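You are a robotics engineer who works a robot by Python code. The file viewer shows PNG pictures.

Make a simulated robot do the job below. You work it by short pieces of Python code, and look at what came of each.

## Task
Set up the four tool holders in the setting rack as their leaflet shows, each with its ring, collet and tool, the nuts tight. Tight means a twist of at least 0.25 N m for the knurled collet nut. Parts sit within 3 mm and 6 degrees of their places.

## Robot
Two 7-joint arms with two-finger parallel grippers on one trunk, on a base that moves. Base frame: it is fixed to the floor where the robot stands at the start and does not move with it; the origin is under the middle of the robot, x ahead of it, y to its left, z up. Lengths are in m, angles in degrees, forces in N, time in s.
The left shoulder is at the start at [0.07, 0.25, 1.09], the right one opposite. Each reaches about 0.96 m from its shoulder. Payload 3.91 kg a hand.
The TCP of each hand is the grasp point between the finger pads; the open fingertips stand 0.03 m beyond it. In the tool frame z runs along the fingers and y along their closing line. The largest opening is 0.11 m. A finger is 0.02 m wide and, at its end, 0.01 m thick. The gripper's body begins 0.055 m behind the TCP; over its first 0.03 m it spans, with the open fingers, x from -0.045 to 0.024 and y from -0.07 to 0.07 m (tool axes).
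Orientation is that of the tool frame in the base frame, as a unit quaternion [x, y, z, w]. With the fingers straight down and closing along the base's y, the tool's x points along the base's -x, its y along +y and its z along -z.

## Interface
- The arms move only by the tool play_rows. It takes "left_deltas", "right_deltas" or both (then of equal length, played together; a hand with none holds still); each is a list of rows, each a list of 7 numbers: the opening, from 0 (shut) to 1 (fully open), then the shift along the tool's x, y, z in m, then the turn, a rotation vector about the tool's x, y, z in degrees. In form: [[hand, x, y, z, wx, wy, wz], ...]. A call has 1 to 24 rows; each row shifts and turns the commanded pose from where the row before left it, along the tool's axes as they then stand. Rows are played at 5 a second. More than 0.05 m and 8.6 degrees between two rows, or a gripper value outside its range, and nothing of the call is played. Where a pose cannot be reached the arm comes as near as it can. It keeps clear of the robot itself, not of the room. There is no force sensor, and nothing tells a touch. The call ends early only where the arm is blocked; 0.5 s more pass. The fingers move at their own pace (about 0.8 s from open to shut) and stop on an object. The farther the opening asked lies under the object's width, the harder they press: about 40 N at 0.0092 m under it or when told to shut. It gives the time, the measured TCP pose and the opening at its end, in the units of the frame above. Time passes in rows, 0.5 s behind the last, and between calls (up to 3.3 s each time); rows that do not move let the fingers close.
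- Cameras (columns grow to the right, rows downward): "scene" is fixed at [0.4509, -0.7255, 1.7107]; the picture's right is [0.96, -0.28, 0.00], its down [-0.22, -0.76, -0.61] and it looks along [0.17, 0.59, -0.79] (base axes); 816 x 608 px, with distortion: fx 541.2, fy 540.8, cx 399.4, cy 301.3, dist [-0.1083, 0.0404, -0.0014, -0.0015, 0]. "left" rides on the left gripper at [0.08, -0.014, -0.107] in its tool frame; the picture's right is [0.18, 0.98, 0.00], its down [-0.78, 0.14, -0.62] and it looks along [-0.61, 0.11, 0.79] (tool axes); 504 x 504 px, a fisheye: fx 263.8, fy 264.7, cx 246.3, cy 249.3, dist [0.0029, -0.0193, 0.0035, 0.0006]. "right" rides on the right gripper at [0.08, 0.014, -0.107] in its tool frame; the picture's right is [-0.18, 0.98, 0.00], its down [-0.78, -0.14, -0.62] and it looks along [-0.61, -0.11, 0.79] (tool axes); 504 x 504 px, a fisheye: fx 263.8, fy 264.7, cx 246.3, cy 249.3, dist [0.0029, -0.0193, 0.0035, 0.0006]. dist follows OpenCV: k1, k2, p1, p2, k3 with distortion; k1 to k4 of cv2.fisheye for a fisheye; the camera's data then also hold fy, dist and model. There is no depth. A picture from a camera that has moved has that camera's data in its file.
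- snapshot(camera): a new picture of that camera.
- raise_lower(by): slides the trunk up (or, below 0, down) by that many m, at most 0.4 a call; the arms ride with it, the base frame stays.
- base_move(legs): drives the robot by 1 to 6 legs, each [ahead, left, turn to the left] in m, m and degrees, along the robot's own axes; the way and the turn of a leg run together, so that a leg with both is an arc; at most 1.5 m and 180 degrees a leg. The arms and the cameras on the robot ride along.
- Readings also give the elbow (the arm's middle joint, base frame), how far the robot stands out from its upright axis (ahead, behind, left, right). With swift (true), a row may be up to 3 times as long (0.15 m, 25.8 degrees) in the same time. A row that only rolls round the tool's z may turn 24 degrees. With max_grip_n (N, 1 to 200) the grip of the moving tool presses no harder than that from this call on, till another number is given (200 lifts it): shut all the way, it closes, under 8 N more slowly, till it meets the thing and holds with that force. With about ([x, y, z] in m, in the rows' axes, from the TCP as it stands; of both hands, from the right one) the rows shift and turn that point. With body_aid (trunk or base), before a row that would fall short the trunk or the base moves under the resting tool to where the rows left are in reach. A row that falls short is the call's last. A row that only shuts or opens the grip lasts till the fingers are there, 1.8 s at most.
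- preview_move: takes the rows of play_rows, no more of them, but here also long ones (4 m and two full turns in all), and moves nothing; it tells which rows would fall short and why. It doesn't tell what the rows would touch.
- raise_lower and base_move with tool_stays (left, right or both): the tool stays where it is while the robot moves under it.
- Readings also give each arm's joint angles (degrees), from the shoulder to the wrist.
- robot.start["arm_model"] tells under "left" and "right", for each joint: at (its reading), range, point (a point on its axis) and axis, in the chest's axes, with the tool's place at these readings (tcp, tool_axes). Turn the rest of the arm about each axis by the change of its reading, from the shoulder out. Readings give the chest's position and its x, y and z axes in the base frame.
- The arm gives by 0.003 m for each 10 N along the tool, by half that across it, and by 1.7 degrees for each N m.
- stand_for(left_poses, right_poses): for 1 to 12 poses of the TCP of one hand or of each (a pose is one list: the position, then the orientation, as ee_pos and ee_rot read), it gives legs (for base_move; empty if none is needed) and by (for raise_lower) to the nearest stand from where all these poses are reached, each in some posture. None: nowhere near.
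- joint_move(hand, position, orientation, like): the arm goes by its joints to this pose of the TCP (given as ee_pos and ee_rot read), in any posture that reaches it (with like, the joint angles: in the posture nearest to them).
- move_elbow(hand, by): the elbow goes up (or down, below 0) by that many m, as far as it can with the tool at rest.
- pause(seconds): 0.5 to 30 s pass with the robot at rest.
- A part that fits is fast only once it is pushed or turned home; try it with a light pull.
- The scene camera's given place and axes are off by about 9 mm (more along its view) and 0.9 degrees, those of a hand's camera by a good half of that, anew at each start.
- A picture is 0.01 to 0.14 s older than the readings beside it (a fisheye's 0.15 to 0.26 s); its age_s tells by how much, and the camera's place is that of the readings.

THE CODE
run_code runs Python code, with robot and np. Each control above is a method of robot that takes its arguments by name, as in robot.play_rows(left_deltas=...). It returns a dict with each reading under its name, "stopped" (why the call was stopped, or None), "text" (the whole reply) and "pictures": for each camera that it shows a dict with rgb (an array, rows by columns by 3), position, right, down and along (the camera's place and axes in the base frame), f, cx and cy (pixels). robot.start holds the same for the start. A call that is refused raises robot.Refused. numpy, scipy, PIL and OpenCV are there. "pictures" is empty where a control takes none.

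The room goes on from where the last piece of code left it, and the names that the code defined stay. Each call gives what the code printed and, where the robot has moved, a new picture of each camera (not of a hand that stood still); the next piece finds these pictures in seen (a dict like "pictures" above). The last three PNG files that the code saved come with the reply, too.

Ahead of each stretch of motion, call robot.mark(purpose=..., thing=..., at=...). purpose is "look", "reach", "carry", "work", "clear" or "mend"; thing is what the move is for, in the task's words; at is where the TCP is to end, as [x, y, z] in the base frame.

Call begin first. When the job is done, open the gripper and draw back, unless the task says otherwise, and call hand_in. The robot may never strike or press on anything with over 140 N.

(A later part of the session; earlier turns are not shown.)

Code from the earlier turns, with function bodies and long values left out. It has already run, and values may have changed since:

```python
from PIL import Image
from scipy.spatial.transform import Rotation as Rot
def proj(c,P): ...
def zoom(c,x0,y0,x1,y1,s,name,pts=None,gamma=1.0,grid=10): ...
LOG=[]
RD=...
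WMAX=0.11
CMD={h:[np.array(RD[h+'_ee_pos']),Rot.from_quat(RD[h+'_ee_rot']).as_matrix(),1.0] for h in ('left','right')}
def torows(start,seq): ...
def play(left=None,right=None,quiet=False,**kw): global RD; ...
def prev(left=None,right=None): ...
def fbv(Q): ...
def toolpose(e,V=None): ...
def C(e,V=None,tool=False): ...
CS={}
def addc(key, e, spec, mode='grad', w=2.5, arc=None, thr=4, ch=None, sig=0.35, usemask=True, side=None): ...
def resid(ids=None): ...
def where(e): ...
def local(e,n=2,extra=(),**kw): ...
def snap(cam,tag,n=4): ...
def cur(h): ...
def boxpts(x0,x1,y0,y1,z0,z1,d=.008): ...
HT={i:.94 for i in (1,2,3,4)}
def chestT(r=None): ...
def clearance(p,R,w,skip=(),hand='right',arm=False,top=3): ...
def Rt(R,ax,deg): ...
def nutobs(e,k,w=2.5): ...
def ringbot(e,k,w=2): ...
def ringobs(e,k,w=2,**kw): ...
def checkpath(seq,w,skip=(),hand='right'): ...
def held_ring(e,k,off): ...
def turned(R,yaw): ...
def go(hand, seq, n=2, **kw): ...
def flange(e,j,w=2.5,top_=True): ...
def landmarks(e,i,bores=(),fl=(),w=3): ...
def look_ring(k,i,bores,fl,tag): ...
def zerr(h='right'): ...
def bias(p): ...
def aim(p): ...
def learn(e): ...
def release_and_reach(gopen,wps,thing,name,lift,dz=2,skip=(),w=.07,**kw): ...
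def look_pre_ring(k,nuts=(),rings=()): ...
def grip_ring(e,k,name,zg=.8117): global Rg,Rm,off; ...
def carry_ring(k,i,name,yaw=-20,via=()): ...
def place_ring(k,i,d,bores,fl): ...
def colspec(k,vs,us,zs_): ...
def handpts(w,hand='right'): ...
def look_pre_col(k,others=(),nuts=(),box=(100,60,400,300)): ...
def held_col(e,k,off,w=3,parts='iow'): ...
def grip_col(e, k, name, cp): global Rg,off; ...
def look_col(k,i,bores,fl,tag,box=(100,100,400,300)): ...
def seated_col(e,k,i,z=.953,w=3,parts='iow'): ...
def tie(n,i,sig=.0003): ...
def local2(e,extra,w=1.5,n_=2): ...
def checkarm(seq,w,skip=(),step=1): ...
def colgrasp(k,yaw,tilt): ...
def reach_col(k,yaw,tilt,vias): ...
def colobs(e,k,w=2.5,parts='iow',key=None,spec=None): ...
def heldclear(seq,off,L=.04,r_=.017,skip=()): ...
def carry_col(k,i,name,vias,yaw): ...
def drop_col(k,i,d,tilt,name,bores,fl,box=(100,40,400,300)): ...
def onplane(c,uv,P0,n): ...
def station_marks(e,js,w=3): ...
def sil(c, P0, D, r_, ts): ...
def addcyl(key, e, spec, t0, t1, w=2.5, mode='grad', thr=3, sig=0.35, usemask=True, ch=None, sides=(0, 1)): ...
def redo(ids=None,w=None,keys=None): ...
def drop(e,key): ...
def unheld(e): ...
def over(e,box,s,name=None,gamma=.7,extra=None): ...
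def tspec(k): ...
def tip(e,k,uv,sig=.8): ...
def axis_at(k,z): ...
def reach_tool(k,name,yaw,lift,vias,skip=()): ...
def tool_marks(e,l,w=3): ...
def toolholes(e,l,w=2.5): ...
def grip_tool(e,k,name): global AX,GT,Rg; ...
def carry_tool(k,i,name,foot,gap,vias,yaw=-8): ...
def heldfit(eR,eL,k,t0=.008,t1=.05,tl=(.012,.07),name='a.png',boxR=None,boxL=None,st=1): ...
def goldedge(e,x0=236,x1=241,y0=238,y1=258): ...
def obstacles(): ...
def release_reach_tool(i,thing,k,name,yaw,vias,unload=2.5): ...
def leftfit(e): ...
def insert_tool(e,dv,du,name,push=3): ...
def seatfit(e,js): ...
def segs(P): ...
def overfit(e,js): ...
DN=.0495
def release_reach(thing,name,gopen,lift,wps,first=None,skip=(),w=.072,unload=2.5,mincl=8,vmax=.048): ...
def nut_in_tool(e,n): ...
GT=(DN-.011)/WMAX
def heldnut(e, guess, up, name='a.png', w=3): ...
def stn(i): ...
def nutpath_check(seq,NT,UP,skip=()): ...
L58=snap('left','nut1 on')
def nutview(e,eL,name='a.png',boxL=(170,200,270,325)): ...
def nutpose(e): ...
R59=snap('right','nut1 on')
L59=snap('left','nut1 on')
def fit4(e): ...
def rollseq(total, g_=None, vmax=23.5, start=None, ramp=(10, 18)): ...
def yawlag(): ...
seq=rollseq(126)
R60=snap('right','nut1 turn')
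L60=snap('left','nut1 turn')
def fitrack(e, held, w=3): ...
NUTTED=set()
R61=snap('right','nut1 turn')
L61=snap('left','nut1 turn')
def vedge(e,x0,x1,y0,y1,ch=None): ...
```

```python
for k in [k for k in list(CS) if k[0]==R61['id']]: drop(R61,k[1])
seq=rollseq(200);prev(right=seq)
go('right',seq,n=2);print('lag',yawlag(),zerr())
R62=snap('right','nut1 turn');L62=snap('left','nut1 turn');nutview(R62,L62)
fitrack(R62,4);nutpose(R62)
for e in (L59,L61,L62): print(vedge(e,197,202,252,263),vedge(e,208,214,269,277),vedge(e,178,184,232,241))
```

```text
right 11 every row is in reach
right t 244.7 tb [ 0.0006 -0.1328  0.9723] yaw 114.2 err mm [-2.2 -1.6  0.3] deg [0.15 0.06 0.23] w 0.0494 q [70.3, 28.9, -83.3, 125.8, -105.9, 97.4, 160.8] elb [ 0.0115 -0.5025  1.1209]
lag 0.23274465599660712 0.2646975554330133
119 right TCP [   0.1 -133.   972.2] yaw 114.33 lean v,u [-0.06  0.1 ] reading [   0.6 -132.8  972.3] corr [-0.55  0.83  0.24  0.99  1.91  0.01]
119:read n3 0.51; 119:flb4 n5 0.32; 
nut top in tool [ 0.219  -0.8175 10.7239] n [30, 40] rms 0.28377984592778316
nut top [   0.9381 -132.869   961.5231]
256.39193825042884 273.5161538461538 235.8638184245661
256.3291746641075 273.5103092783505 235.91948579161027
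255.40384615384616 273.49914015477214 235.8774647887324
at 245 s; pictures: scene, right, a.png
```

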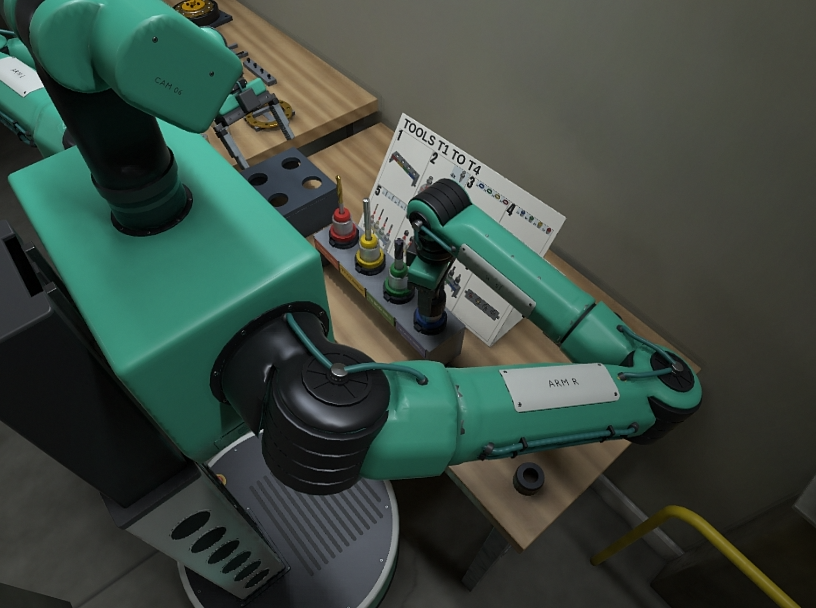

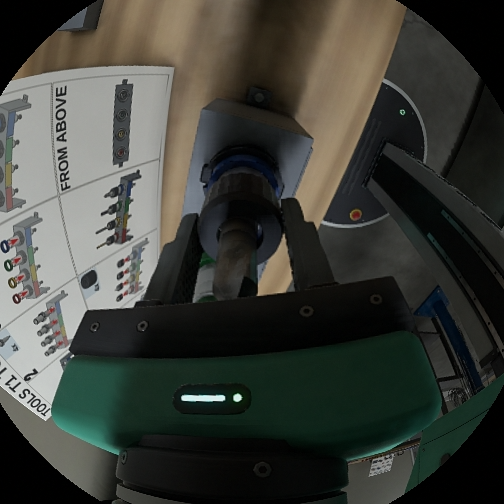

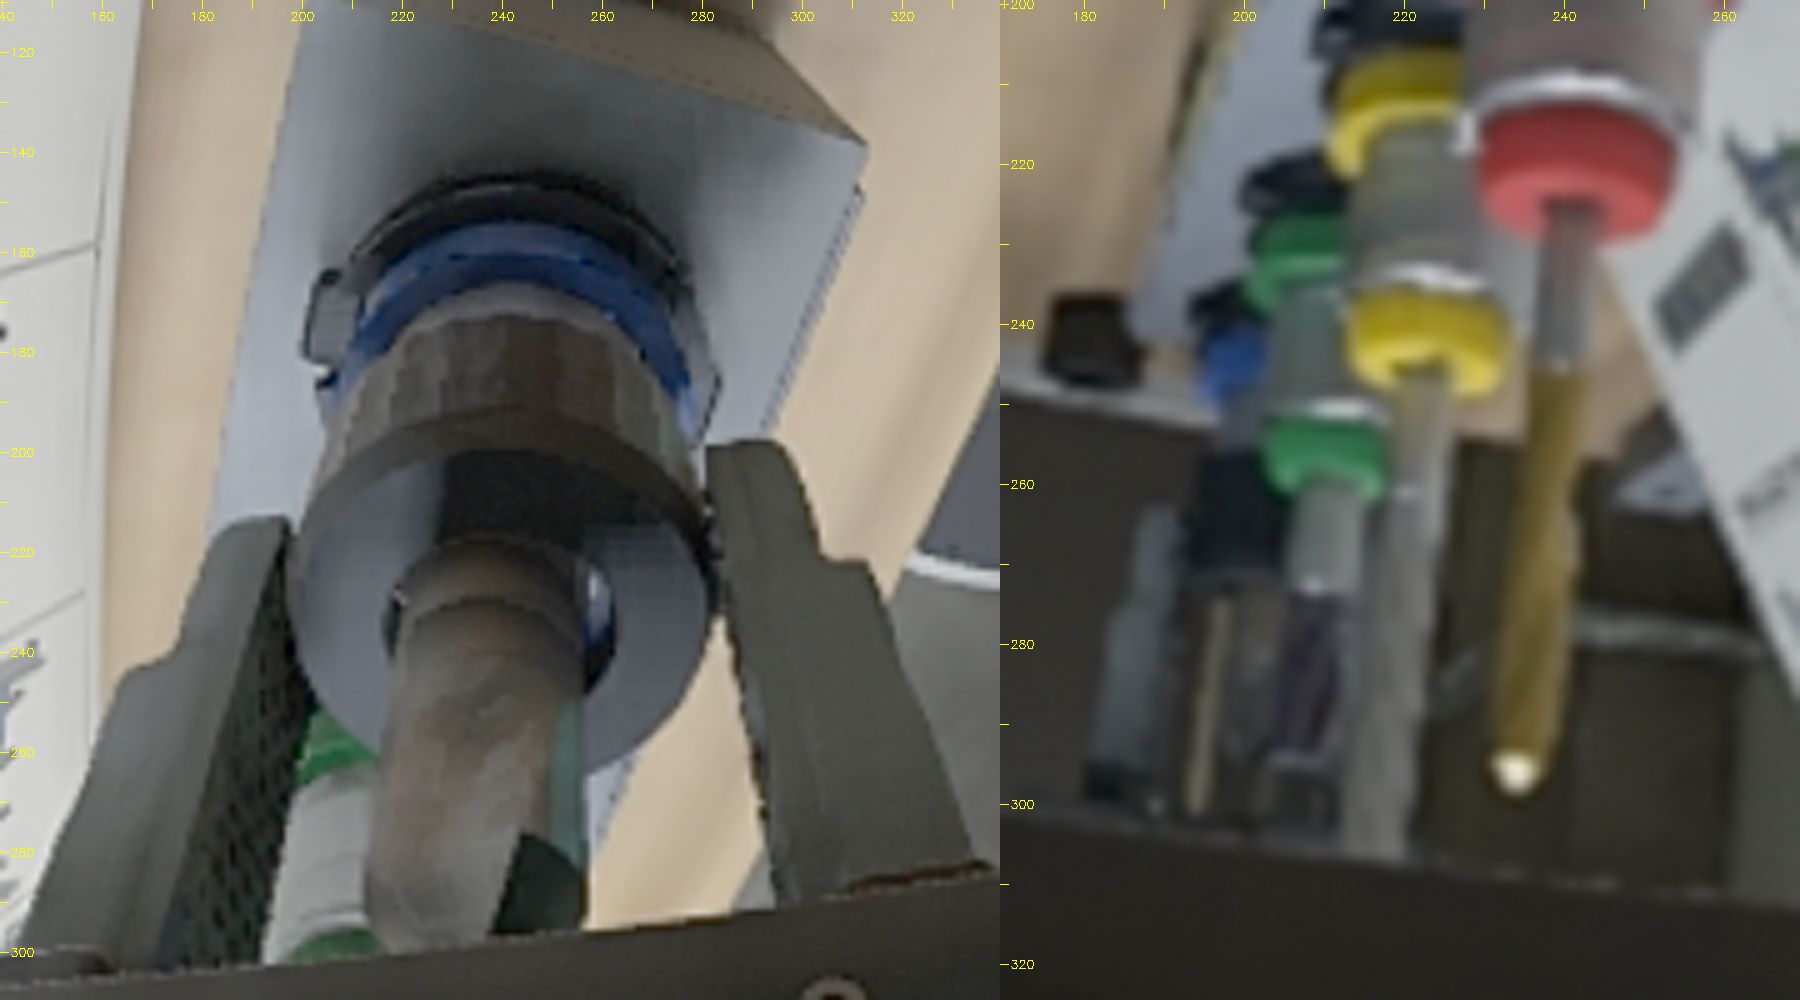

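```python
GO=.061/WMAX;GS=.0446/WMAX
def regrip(back,dz=0,gs=GS,go_=GO):
    p,R,g0=CMD['right'];p2=p+[0,0,dz/1000]
    seq=[(p2,R,go_),(p2,R,go_)]
    r_=rollseq(-back,start=seq[-1]);seq+=r_[:-1]+[(r_[-1][0],r_[-1][1],(go_+DN/WMAX)/2+.01)]
    seq+=[(p2,r_[-1][1],gs)]*2
    return seq
seq=regrip(326);print(len(seq));prev(right=seq)
robot.mark(purpose='work',thing='collet nut',at=list(toolpose(R62)[0]))
play(right=seq);print('lag',yawlag(),zerr())
go('right',rollseq(126),n=2);print('lag',yawlag(),zerr())
R63=snap('right','nut1 turn');L63=snap('left','nut1 turn');nutview(R63,L63)
fitrack(R63,4);nutpose(R63)
for e in (L62,L63): print(vedge(e,197,202,250,263),vedge(e,208,214,269,277),vedge(e,178,184,232,241))
```

```text
20
right 20 every row is in reach
right t 249.7 tb [ 0.001  -0.1326  0.9706] yaw 80.3 err mm [-1.8 -1.5 -1.4] deg [0.   0.   0.26] w 0.0497 q [90.8, 27.7, -104.4, 125.8, -97.9, 78.1, -161.2] elb [ 0.0345 -0.497   1.2425]
lag 0.25618460725791453 -1.4353024445670215
right t 251.6 tb [ 0.0009 -0.1328  0.9701] yaw -46.1 err mm [-1.9 -1.7 -1.9] deg [-0.16 -0.2  -0.12] w 0.0497 q [84.1, 28.6, -97.9, 125.7, -100.8, 84.6, -35.7] elb [ 0.0315 -0.499   1.2039]
lag -0.12380003018109134 -1.9353024445670775
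121 right TCP [   0.3 -132.9  970.6] yaw -45.43 lean v,u [ 0.31 -0.2 ] reading [   0.9 -132.8  970.1] corr [-0.62 -0.2  -0.63  2.07 -2.79 11.1 ]
121:read n3 0.68; 121:flb3 n12 0.54; 121:scGw n17 0.62; 121:ro3 n16 0.67; 121:flb4 n14 0.65; 
nut top in tool [-0.2008 -0.8074  9.4614] n [28, 46] rms 0.2613475146932893
nut top [  -0.041  -133.6515  961.0963]
255.40384615384616 273.49914015477214 235.8774647887324
255.17015706806282 273.48441558441556 235.8811813186813
at 252 s; pictures: scene, right, a.png
```

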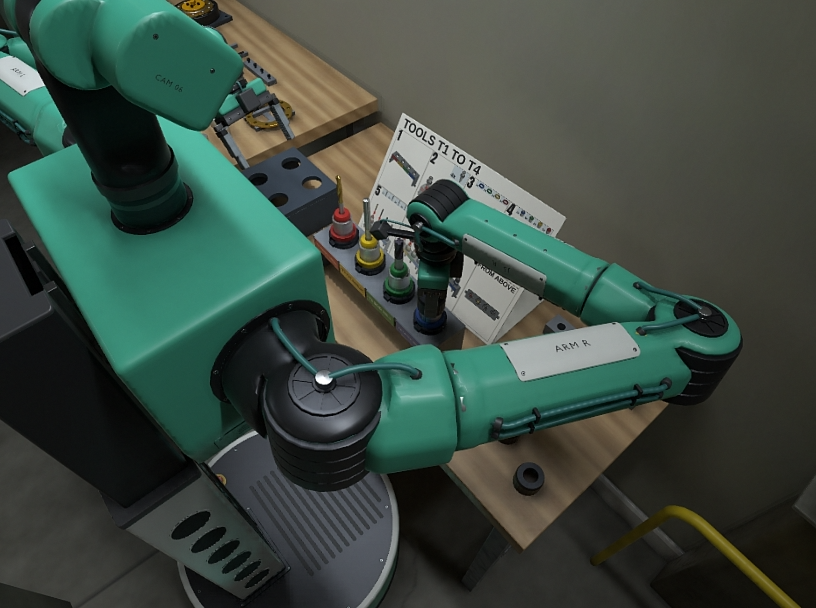

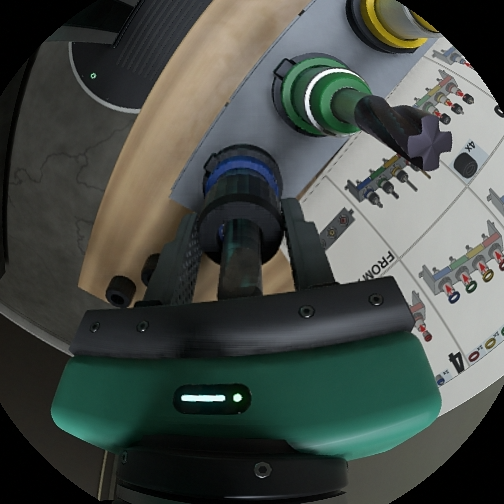

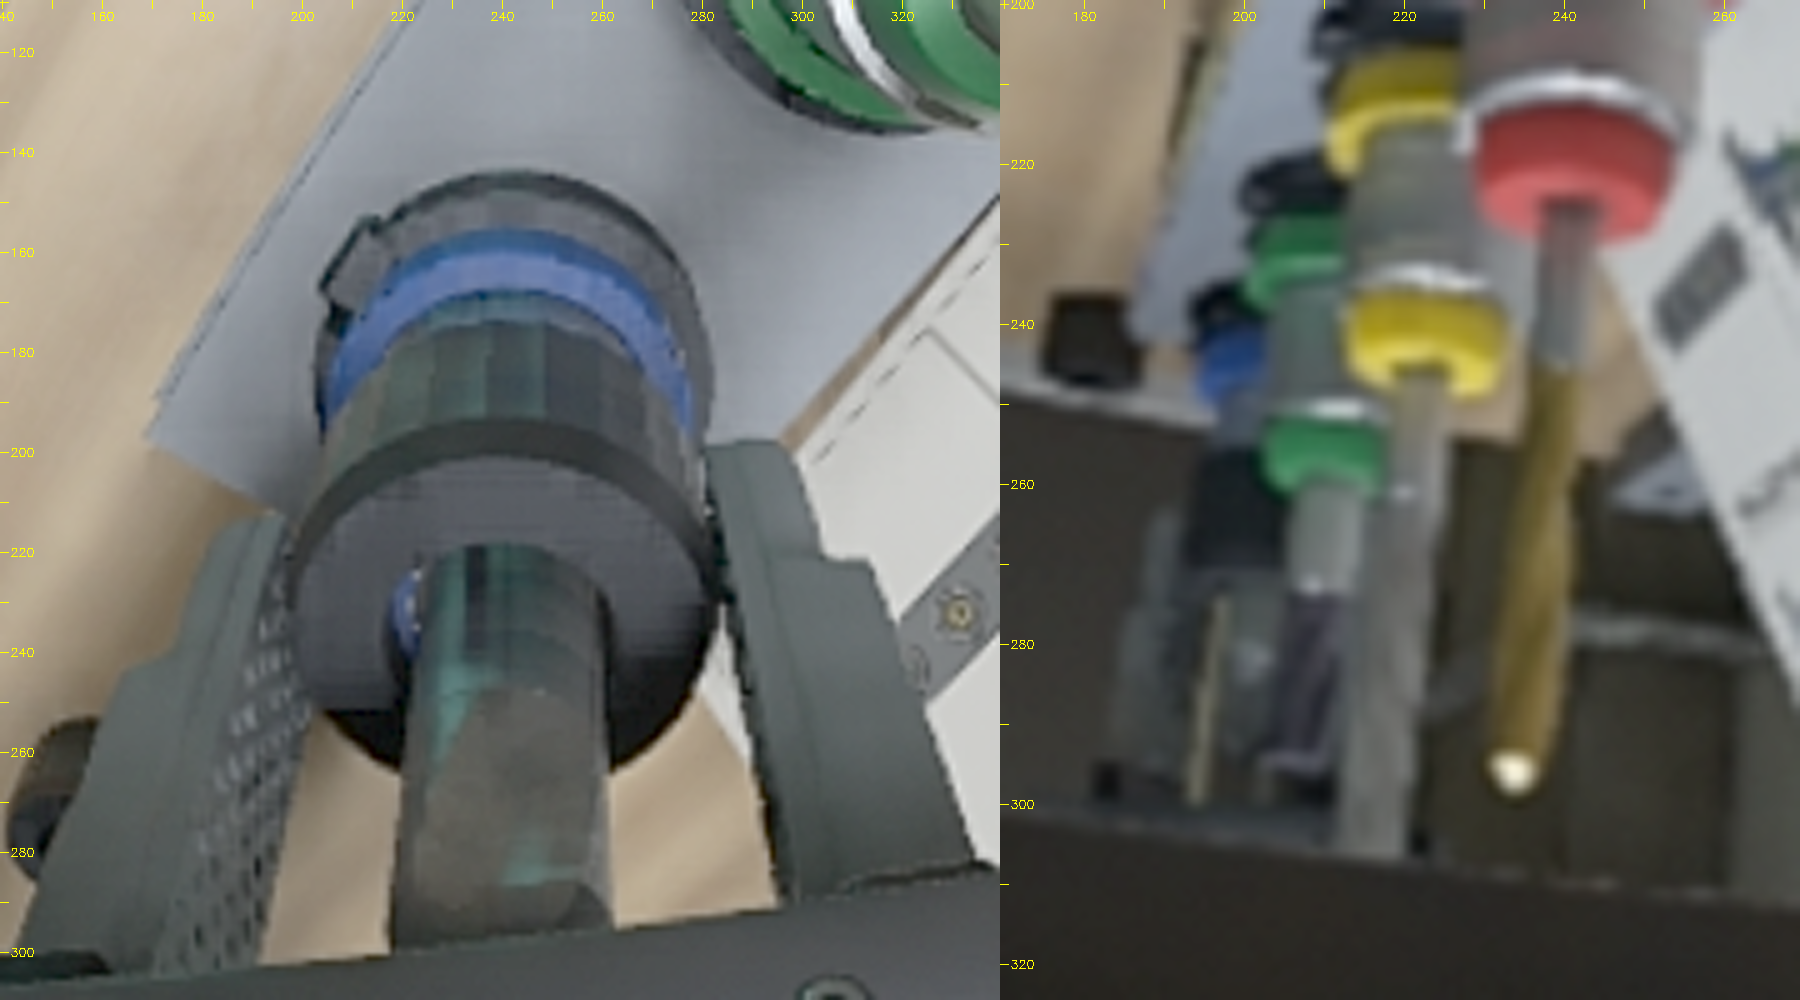

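```python
TOT=452
for a_ in (100,100):
    play(right=rollseq(a_));TOT+=a_;print(TOT,'lag',yawlag(),zerr())
    if yawlag()>.7: break
R64=snap('right','nut1 turn');L64=snap('left','nut1 turn');nutview(R64,L64)
for e in (L63,L64): print(vedge(e,197,202,250,263),vedge(e,208,214,269,277),vedge(e,178,184,232,241))
```

```text
right t 253.2 tb [ 0.0009 -0.1334  0.9711] yaw -145.9 err mm [-1.9 -2.3 -0.9] deg [-0.05  0.1   0.13] w 0.0497 q [78.3, 29.2, -92.1, 125.7, -102.9, 89.6, 62.8] elb [ 0.0253 -0.5047  1.1655]
552 lag 0.12712936910645015 -0.9353024445670766
right t 254.8 tb [ 0.001  -0.1329  0.9707] yaw 114.1 err mm [-1.9 -1.8 -1.3] deg [0.15 0.06 0.13] w 0.0497 q [70.4, 28.9, -83.9, 125.7, -106.2, 96.9, 161.0] elb [ 0.011  -0.5005  1.1189]
652 lag 0.1263222966580176 -1.3353024445670325
255.17015706806282 273.48441558441556 235.8811813186813
255.07303370786516 273.48445171849426 235.8439531859558
at 255 s; pictures: scene, right, a.png
```

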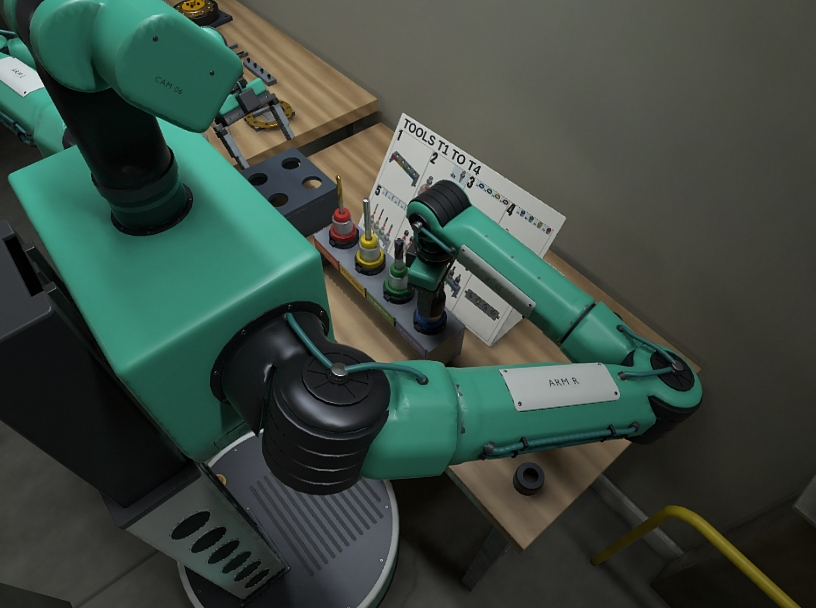

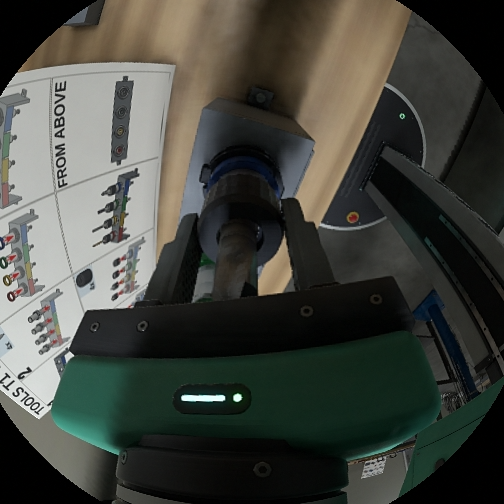

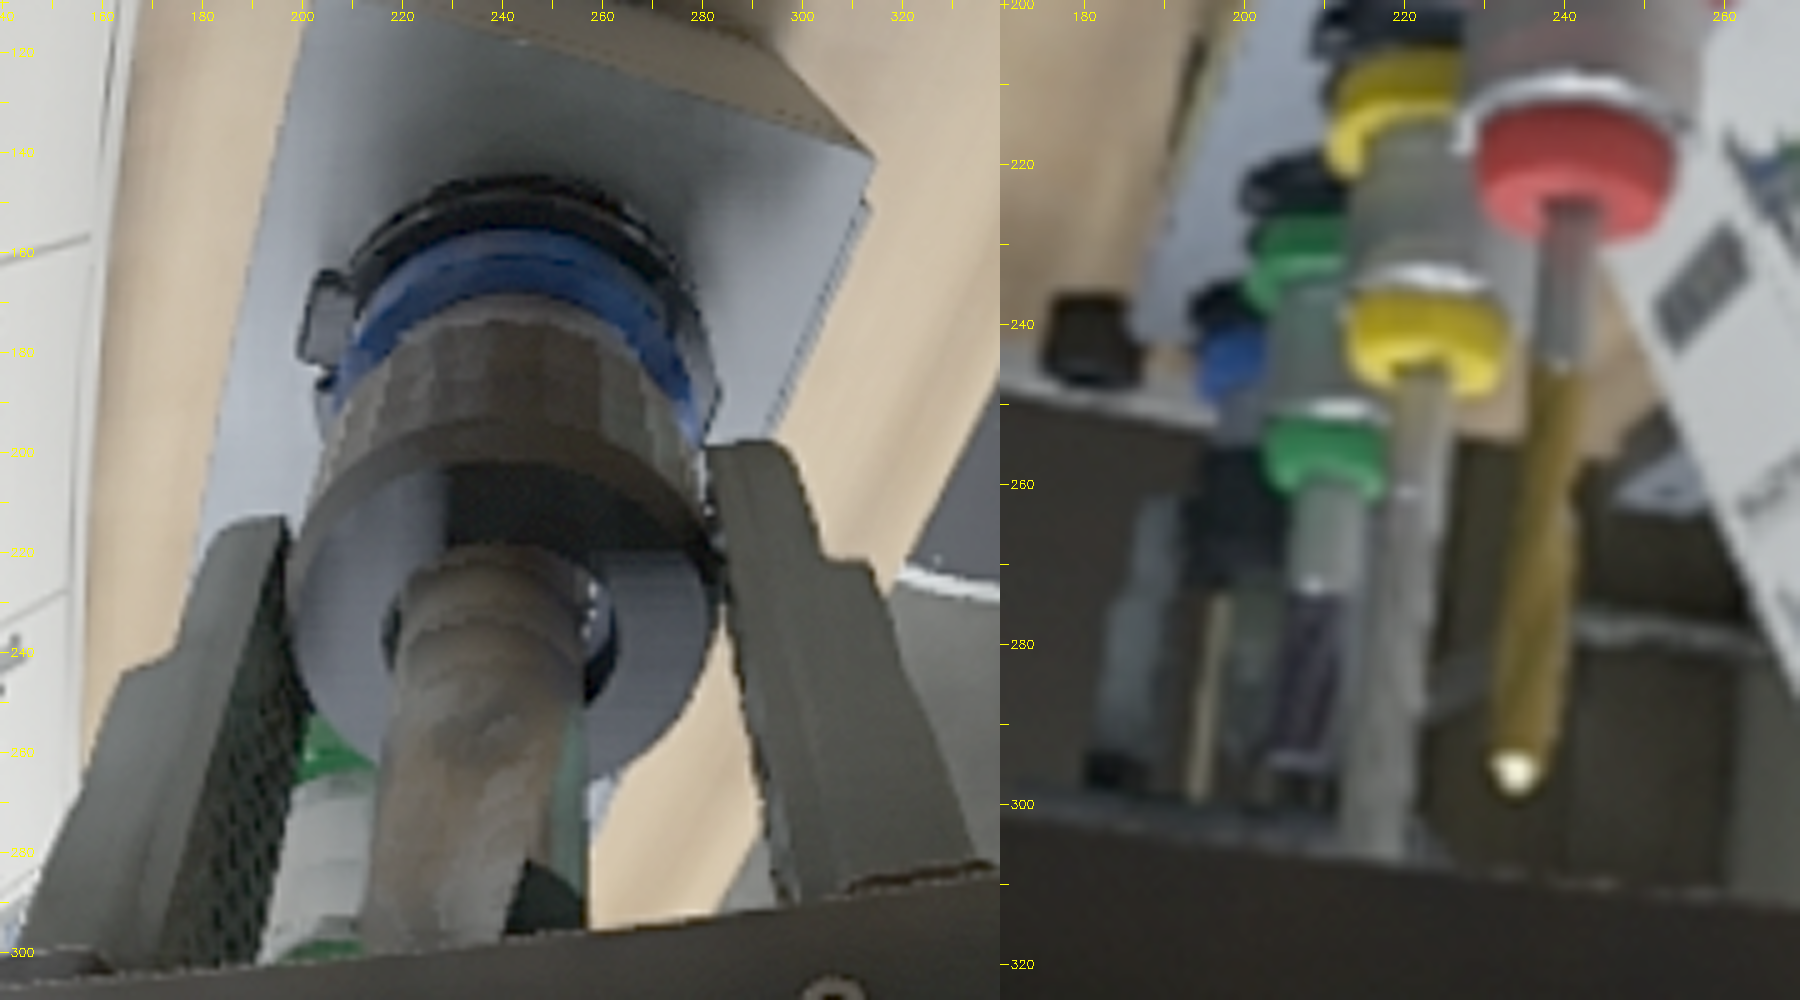

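```python
play(right=regrip(326,dz=-.5));print('lag',yawlag(),zerr())
for a_ in (126,100,100):
    play(right=rollseq(a_));TOT+=a_;print(TOT,'lag',yawlag(),zerr())
    if yawlag()>.7: break
R65=snap('right','nut1 turn');L65=snap('left','nut1 turn');nutview(R65,L65)
for e in (L64,L65): print(vedge(e,197,202,250,263),vedge(e,208,214,269,277),vedge(e,178,184,232,241))
```

```text
right t 259.7 tb [ 0.0012 -0.1333  0.9713] yaw 80.3 err mm [-1.6 -2.1 -0.2] deg [ 0.18 -0.14  0.26] w 0.0498 q [90.5, 27.8, -104.6, 125.8, -98.5, 77.9, -161.1] elb [ 0.0324 -0.4963  1.2368]
lag 0.2561842653456091 -0.23530244456704263
right t 261.5 tb [ 0.0013 -0.1332  0.9707] yaw -45.8 err mm [-1.5 -2.  -0.8] deg [-0.14 -0.09  0.24] w 0.0498 q [84.1, 28.7, -98.0, 125.6, -100.7, 84.4, -36.1] elb [ 0.0302 -0.4999  1.2022]
778 lag 0.2362751711901176 -0.8353024445670876
right t 263.1 tb [ 0.0009 -0.1329  0.9701] yaw -146.0 err mm [-1.9 -1.8 -1.4] deg [ 0.05  0.16 -0.03] w 0.0498 q [78.1, 29.2, -91.7, 125.7, -102.9, 89.9, 62.8] elb [ 0.0239 -0.5055  1.1672]
878 lag -0.027981223057675392 -1.4353024445671325
right t 264.7 tb [ 0.001  -0.1326  0.9697] yaw 114.0 err mm [-1.8 -1.5 -1.8] deg [-0.15 -0.06 -0.02] w 0.0498 q [70.3, 28.8, -84.3, 125.6, -106.6, 96.8, 161.0] elb [ 0.0123 -0.4984  1.1238]
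978 lag -0.022628077069742174 -1.8353024445670885
255.07303370786516 273.48445171849426 235.8439531859558
254.16608391608392 273.4745283018868 235.9112956810631
at 265 s; pictures: scene, a.png
```

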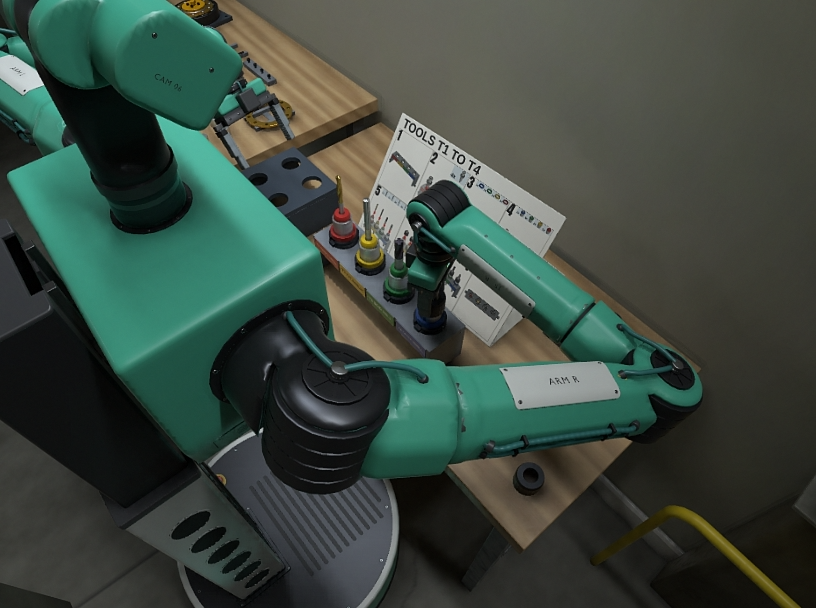

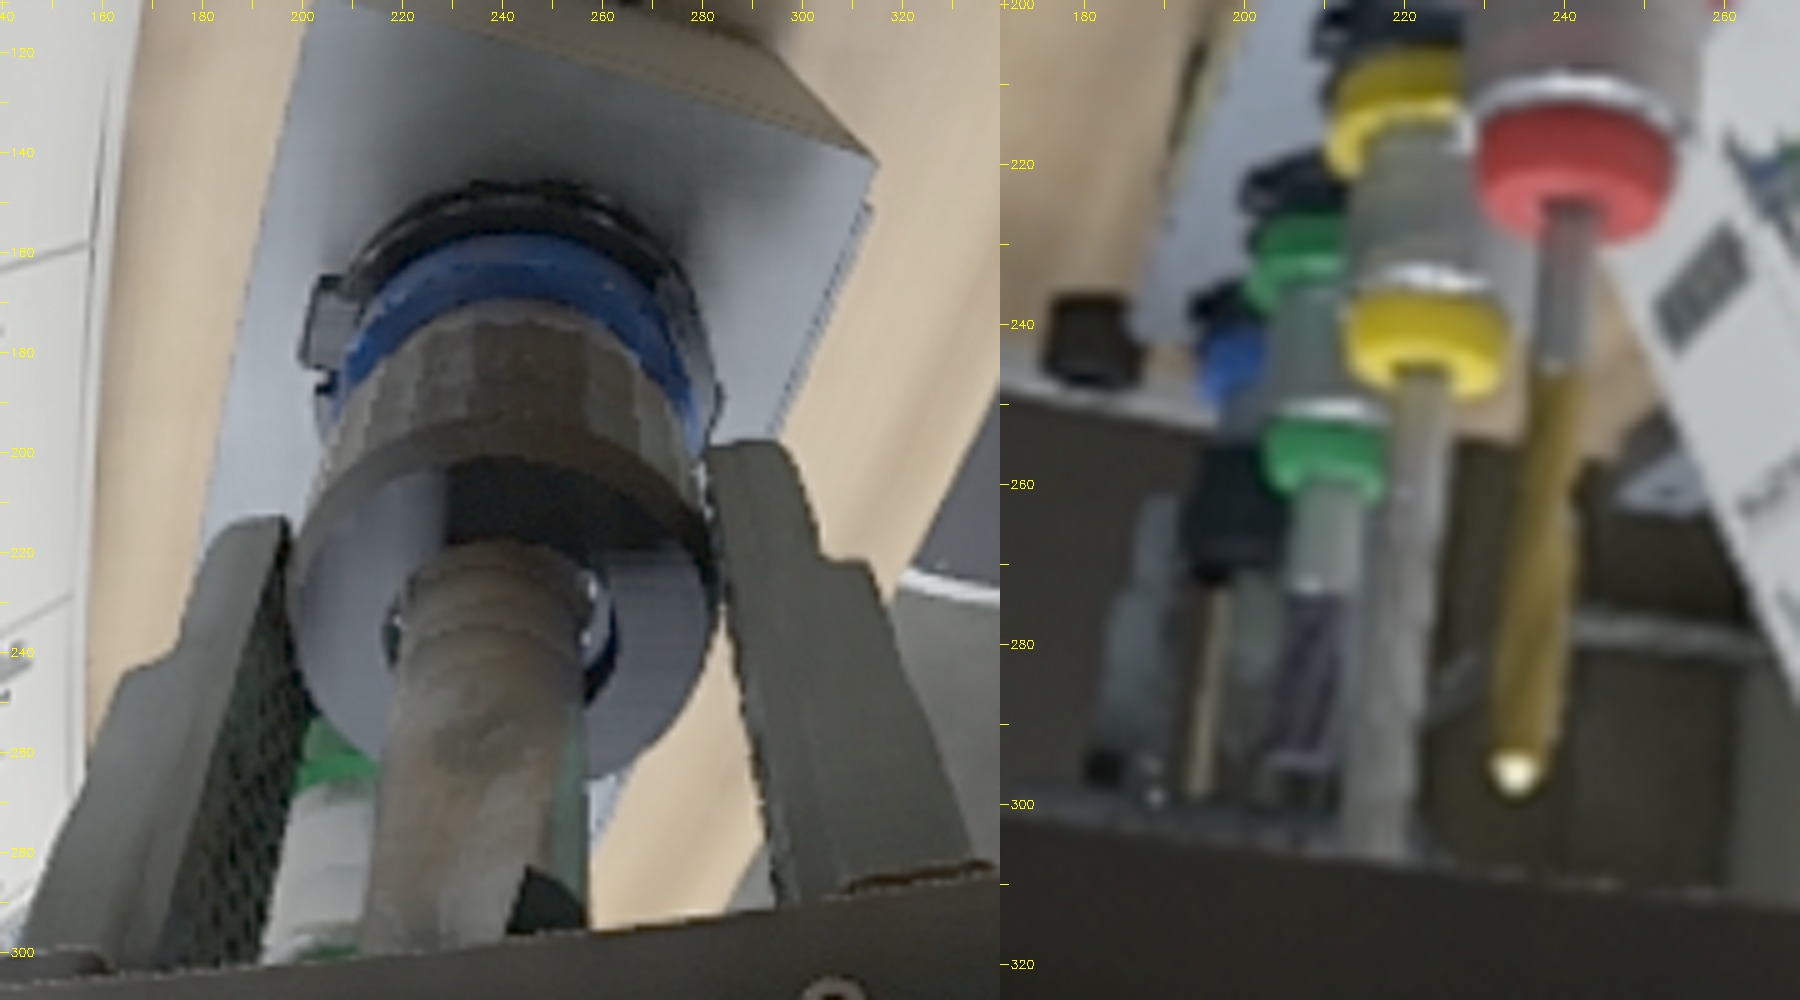

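```python
play(right=regrip(326,dz=-1.2));print('lag',yawlag(),zerr())
for a_ in (80,80,80,86):
    play(right=rollseq(a_));TOT+=a_;print(TOT,'lag',yawlag(),zerr())
    if yawlag()>.7: break
R66=snap('right','nut1 turn');L66=snap('left','nut1 turn');nutview(R66,L66)
for e in (L65,L66): print(vedge(e,197,202,250,263),vedge(e,208,214,269,277),vedge(e,178,184,232,241))
```

```text
right t 269.3 tb [ 0.0013 -0.1334  0.9697] yaw 80.3 err mm [-1.5 -2.3 -0.6] deg [0.16 0.02 0.33] w 0.0491 q [90.7, 27.7, -104.7, 125.7, -98.3, 77.7, -161.2] elb [ 0.0358 -0.4936  1.2364]
lag 0.327818072470828 -0.6353024445671096
right t 270.9 tb [ 0.0013 -0.1333  0.9693] yaw 0.2 err mm [-1.5 -2.2 -1. ] deg [ 0.04 -0.22  0.15] w 0.0491 q [87.3, 28.3, -101.3, 125.8, -99.7, 81.3, -81.3] elb [ 0.0317 -0.4976  1.2171]
1058 lag 0.15037696367205217 -1.0353024445670655
right t 272.6 tb [ 0.0014 -0.1337  0.9695] yaw -79.2 err mm [-1.4 -2.5 -0.8] deg [-0.06 -0.1   0.79] w 0.0489 q [82.3, 28.8, -96.5, 125.6, -101.7, 85.8, -2.9] elb [ 0.0267 -0.5008  1.1906]
1138 lag 0.7920681032539261 -0.8353024445670876
254.16608391608392 273.4745283018868 235.9112956810631
253.89419795221843 273.4758064516129 235.9005641748942
at 273 s; pictures: scene, right, a.png
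```

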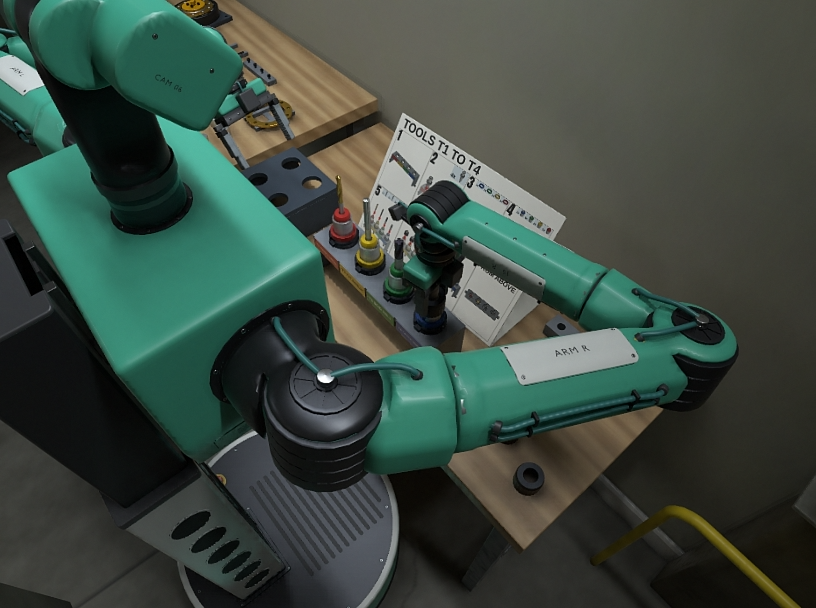

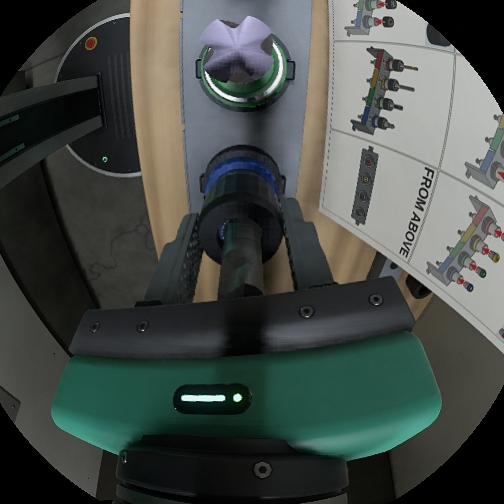

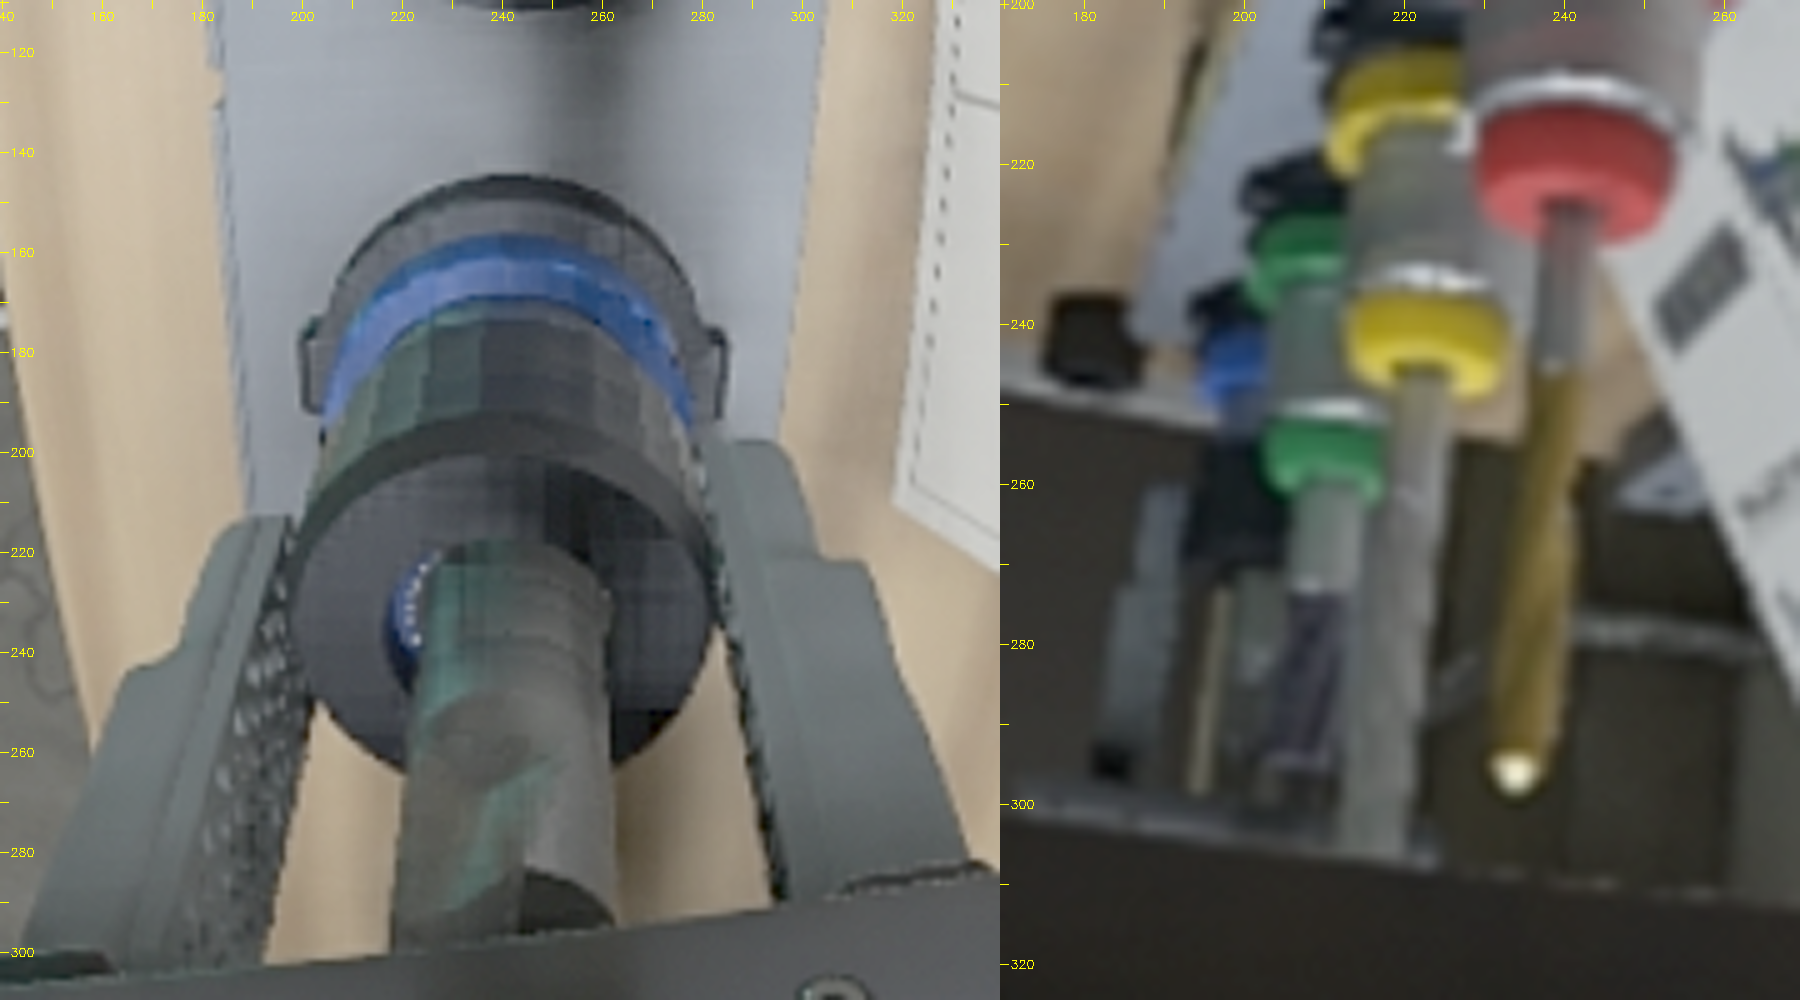

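```python
p,R,_=CMD['right']
seq=[(p,R,GT),(p,R,GT)]+[(p,Rt(R,'z',a),GT) for a in (3,7,10,12)]
go('right',seq,n=2);TOT+=12;print('lag',yawlag(),zerr())
R67=snap('right','nut1 tight');L67=snap('left','nut1 tight')
a=zoom(R66,180,130,305,255,8,None,gamma=.55);b=zoom(R67,180,130,305,255,8,None,gamma=.55);Image.fromarray(np.hstack([a,b])).save('a.png')
fitrack(R67,4);nutpose(R67)
```

```text
right t 274.5 tb [ 0.0013 -0.1337  0.9695] yaw -90.7 err mm [-1.5 -2.6 -0.8] deg [-0.13 -0.19  1.27] w 0.0485 q [81.5, 28.9, -95.6, 125.6, -102.0, 86.6, 8.4] elb [ 0.0281 -0.5021  1.1849]
lag 1.2680368366668218 -0.8353024445670876
129 right TCP [   1.3 -133.2  969.4] yaw -90.46 lean v,u [ 0.16 -0.21] reading [   1.3 -133.7  969.5] corr [-0.56 -1.61  0.11 -1.5  -1.21  4.55]
129:read n3 0.19; 129:scGw n23 1.00; 129:ro3 n17 0.71; 129:flb4 n16 0.16; 
nut top in tool [-0.0974 -0.7495 10.0084] n [27, 51] rms 0.24605657905921288
nut top [   0.62   -133.3641  959.412 ]
at 275 s; pictures: scene, right, a.png
```

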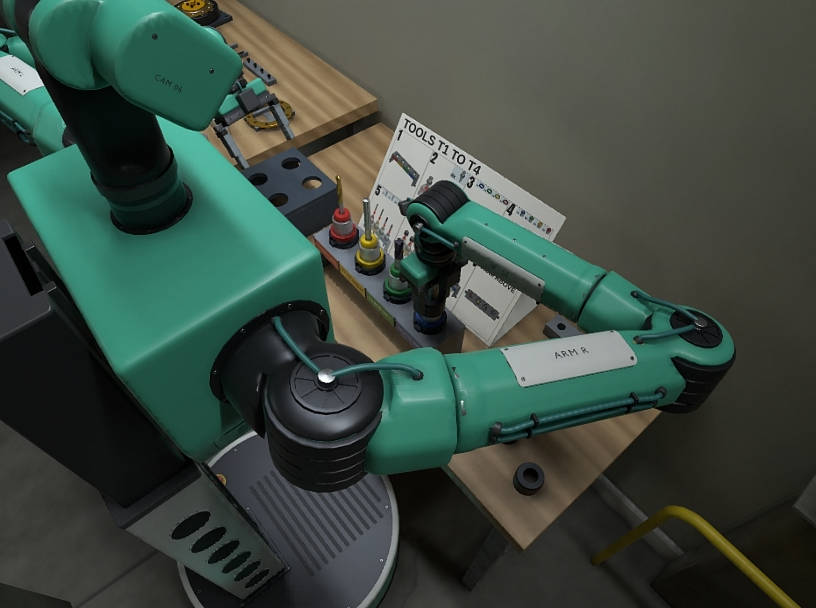

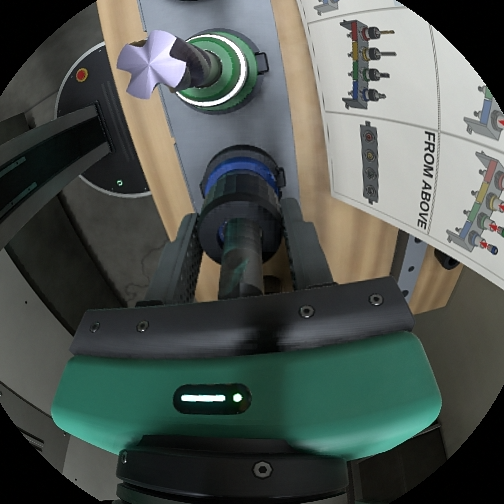

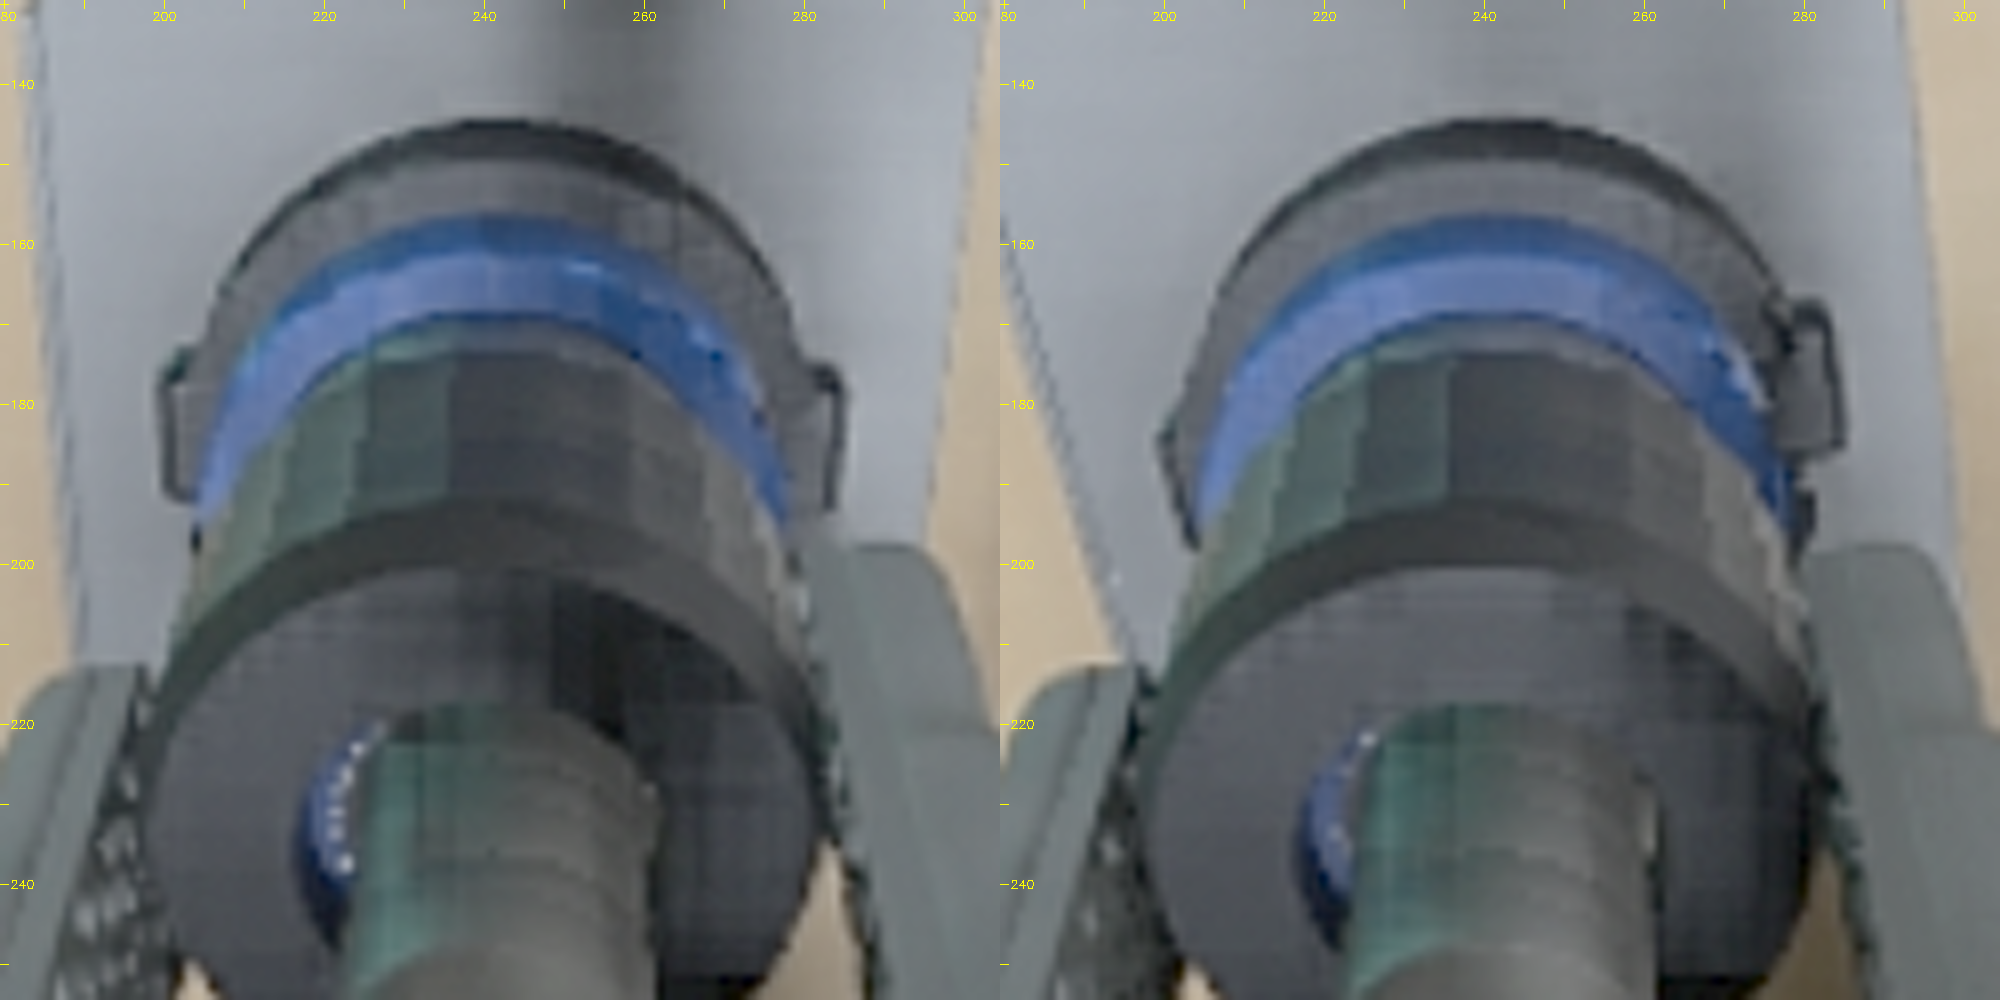

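```python
NUTTED.add(4);HT[4]=.96
S67=snap('scene','check');c=C(S67);p,R=toolpose(R67)
def boxedges(x0,x1,y0,y1,z0,z1,n=8):
    P=[];t=np.linspace(0,1,n)
    for y in (y0,y1):
        for z in (z0,z1): P+= [[x0+(x1-x0)*s,y,z] for s in t]
    for x in (x0,x1):
        for z in (z0,z1): P+= [[x,y0+(y1-y0)*s,z] for s in t]
        for y in (y0,y1): P+= [[x,y,z0+(z1-z0)*s] for s in t]
    return np.array(P)
B=boxedges(.068,.11,-.002,.034,-.138,-.093)
uv=proj(c,p+B@R.T);cam=proj(c,C(R67)['position'][None])
a=zoom(S67,375,170,475,290,8,None,gamma=.6);b=zoom(S67,375,170,475,290,8,None,pts=np.vstack([uv,cam]),gamma=.6)
Image.fromarray(np.hstack([a,b])).save('a.png');print(cam)
print([(e['id'],e['tag']) for e in LOG if e['cam']=='scene'])
```

```text
[[410.4877 213.9417]]
[(0, 'start'), (5, 'stand'), (16, 'two holders'), (18, 'B seat'), (131, 'check')]
at 275 s; pictures: a.png
```

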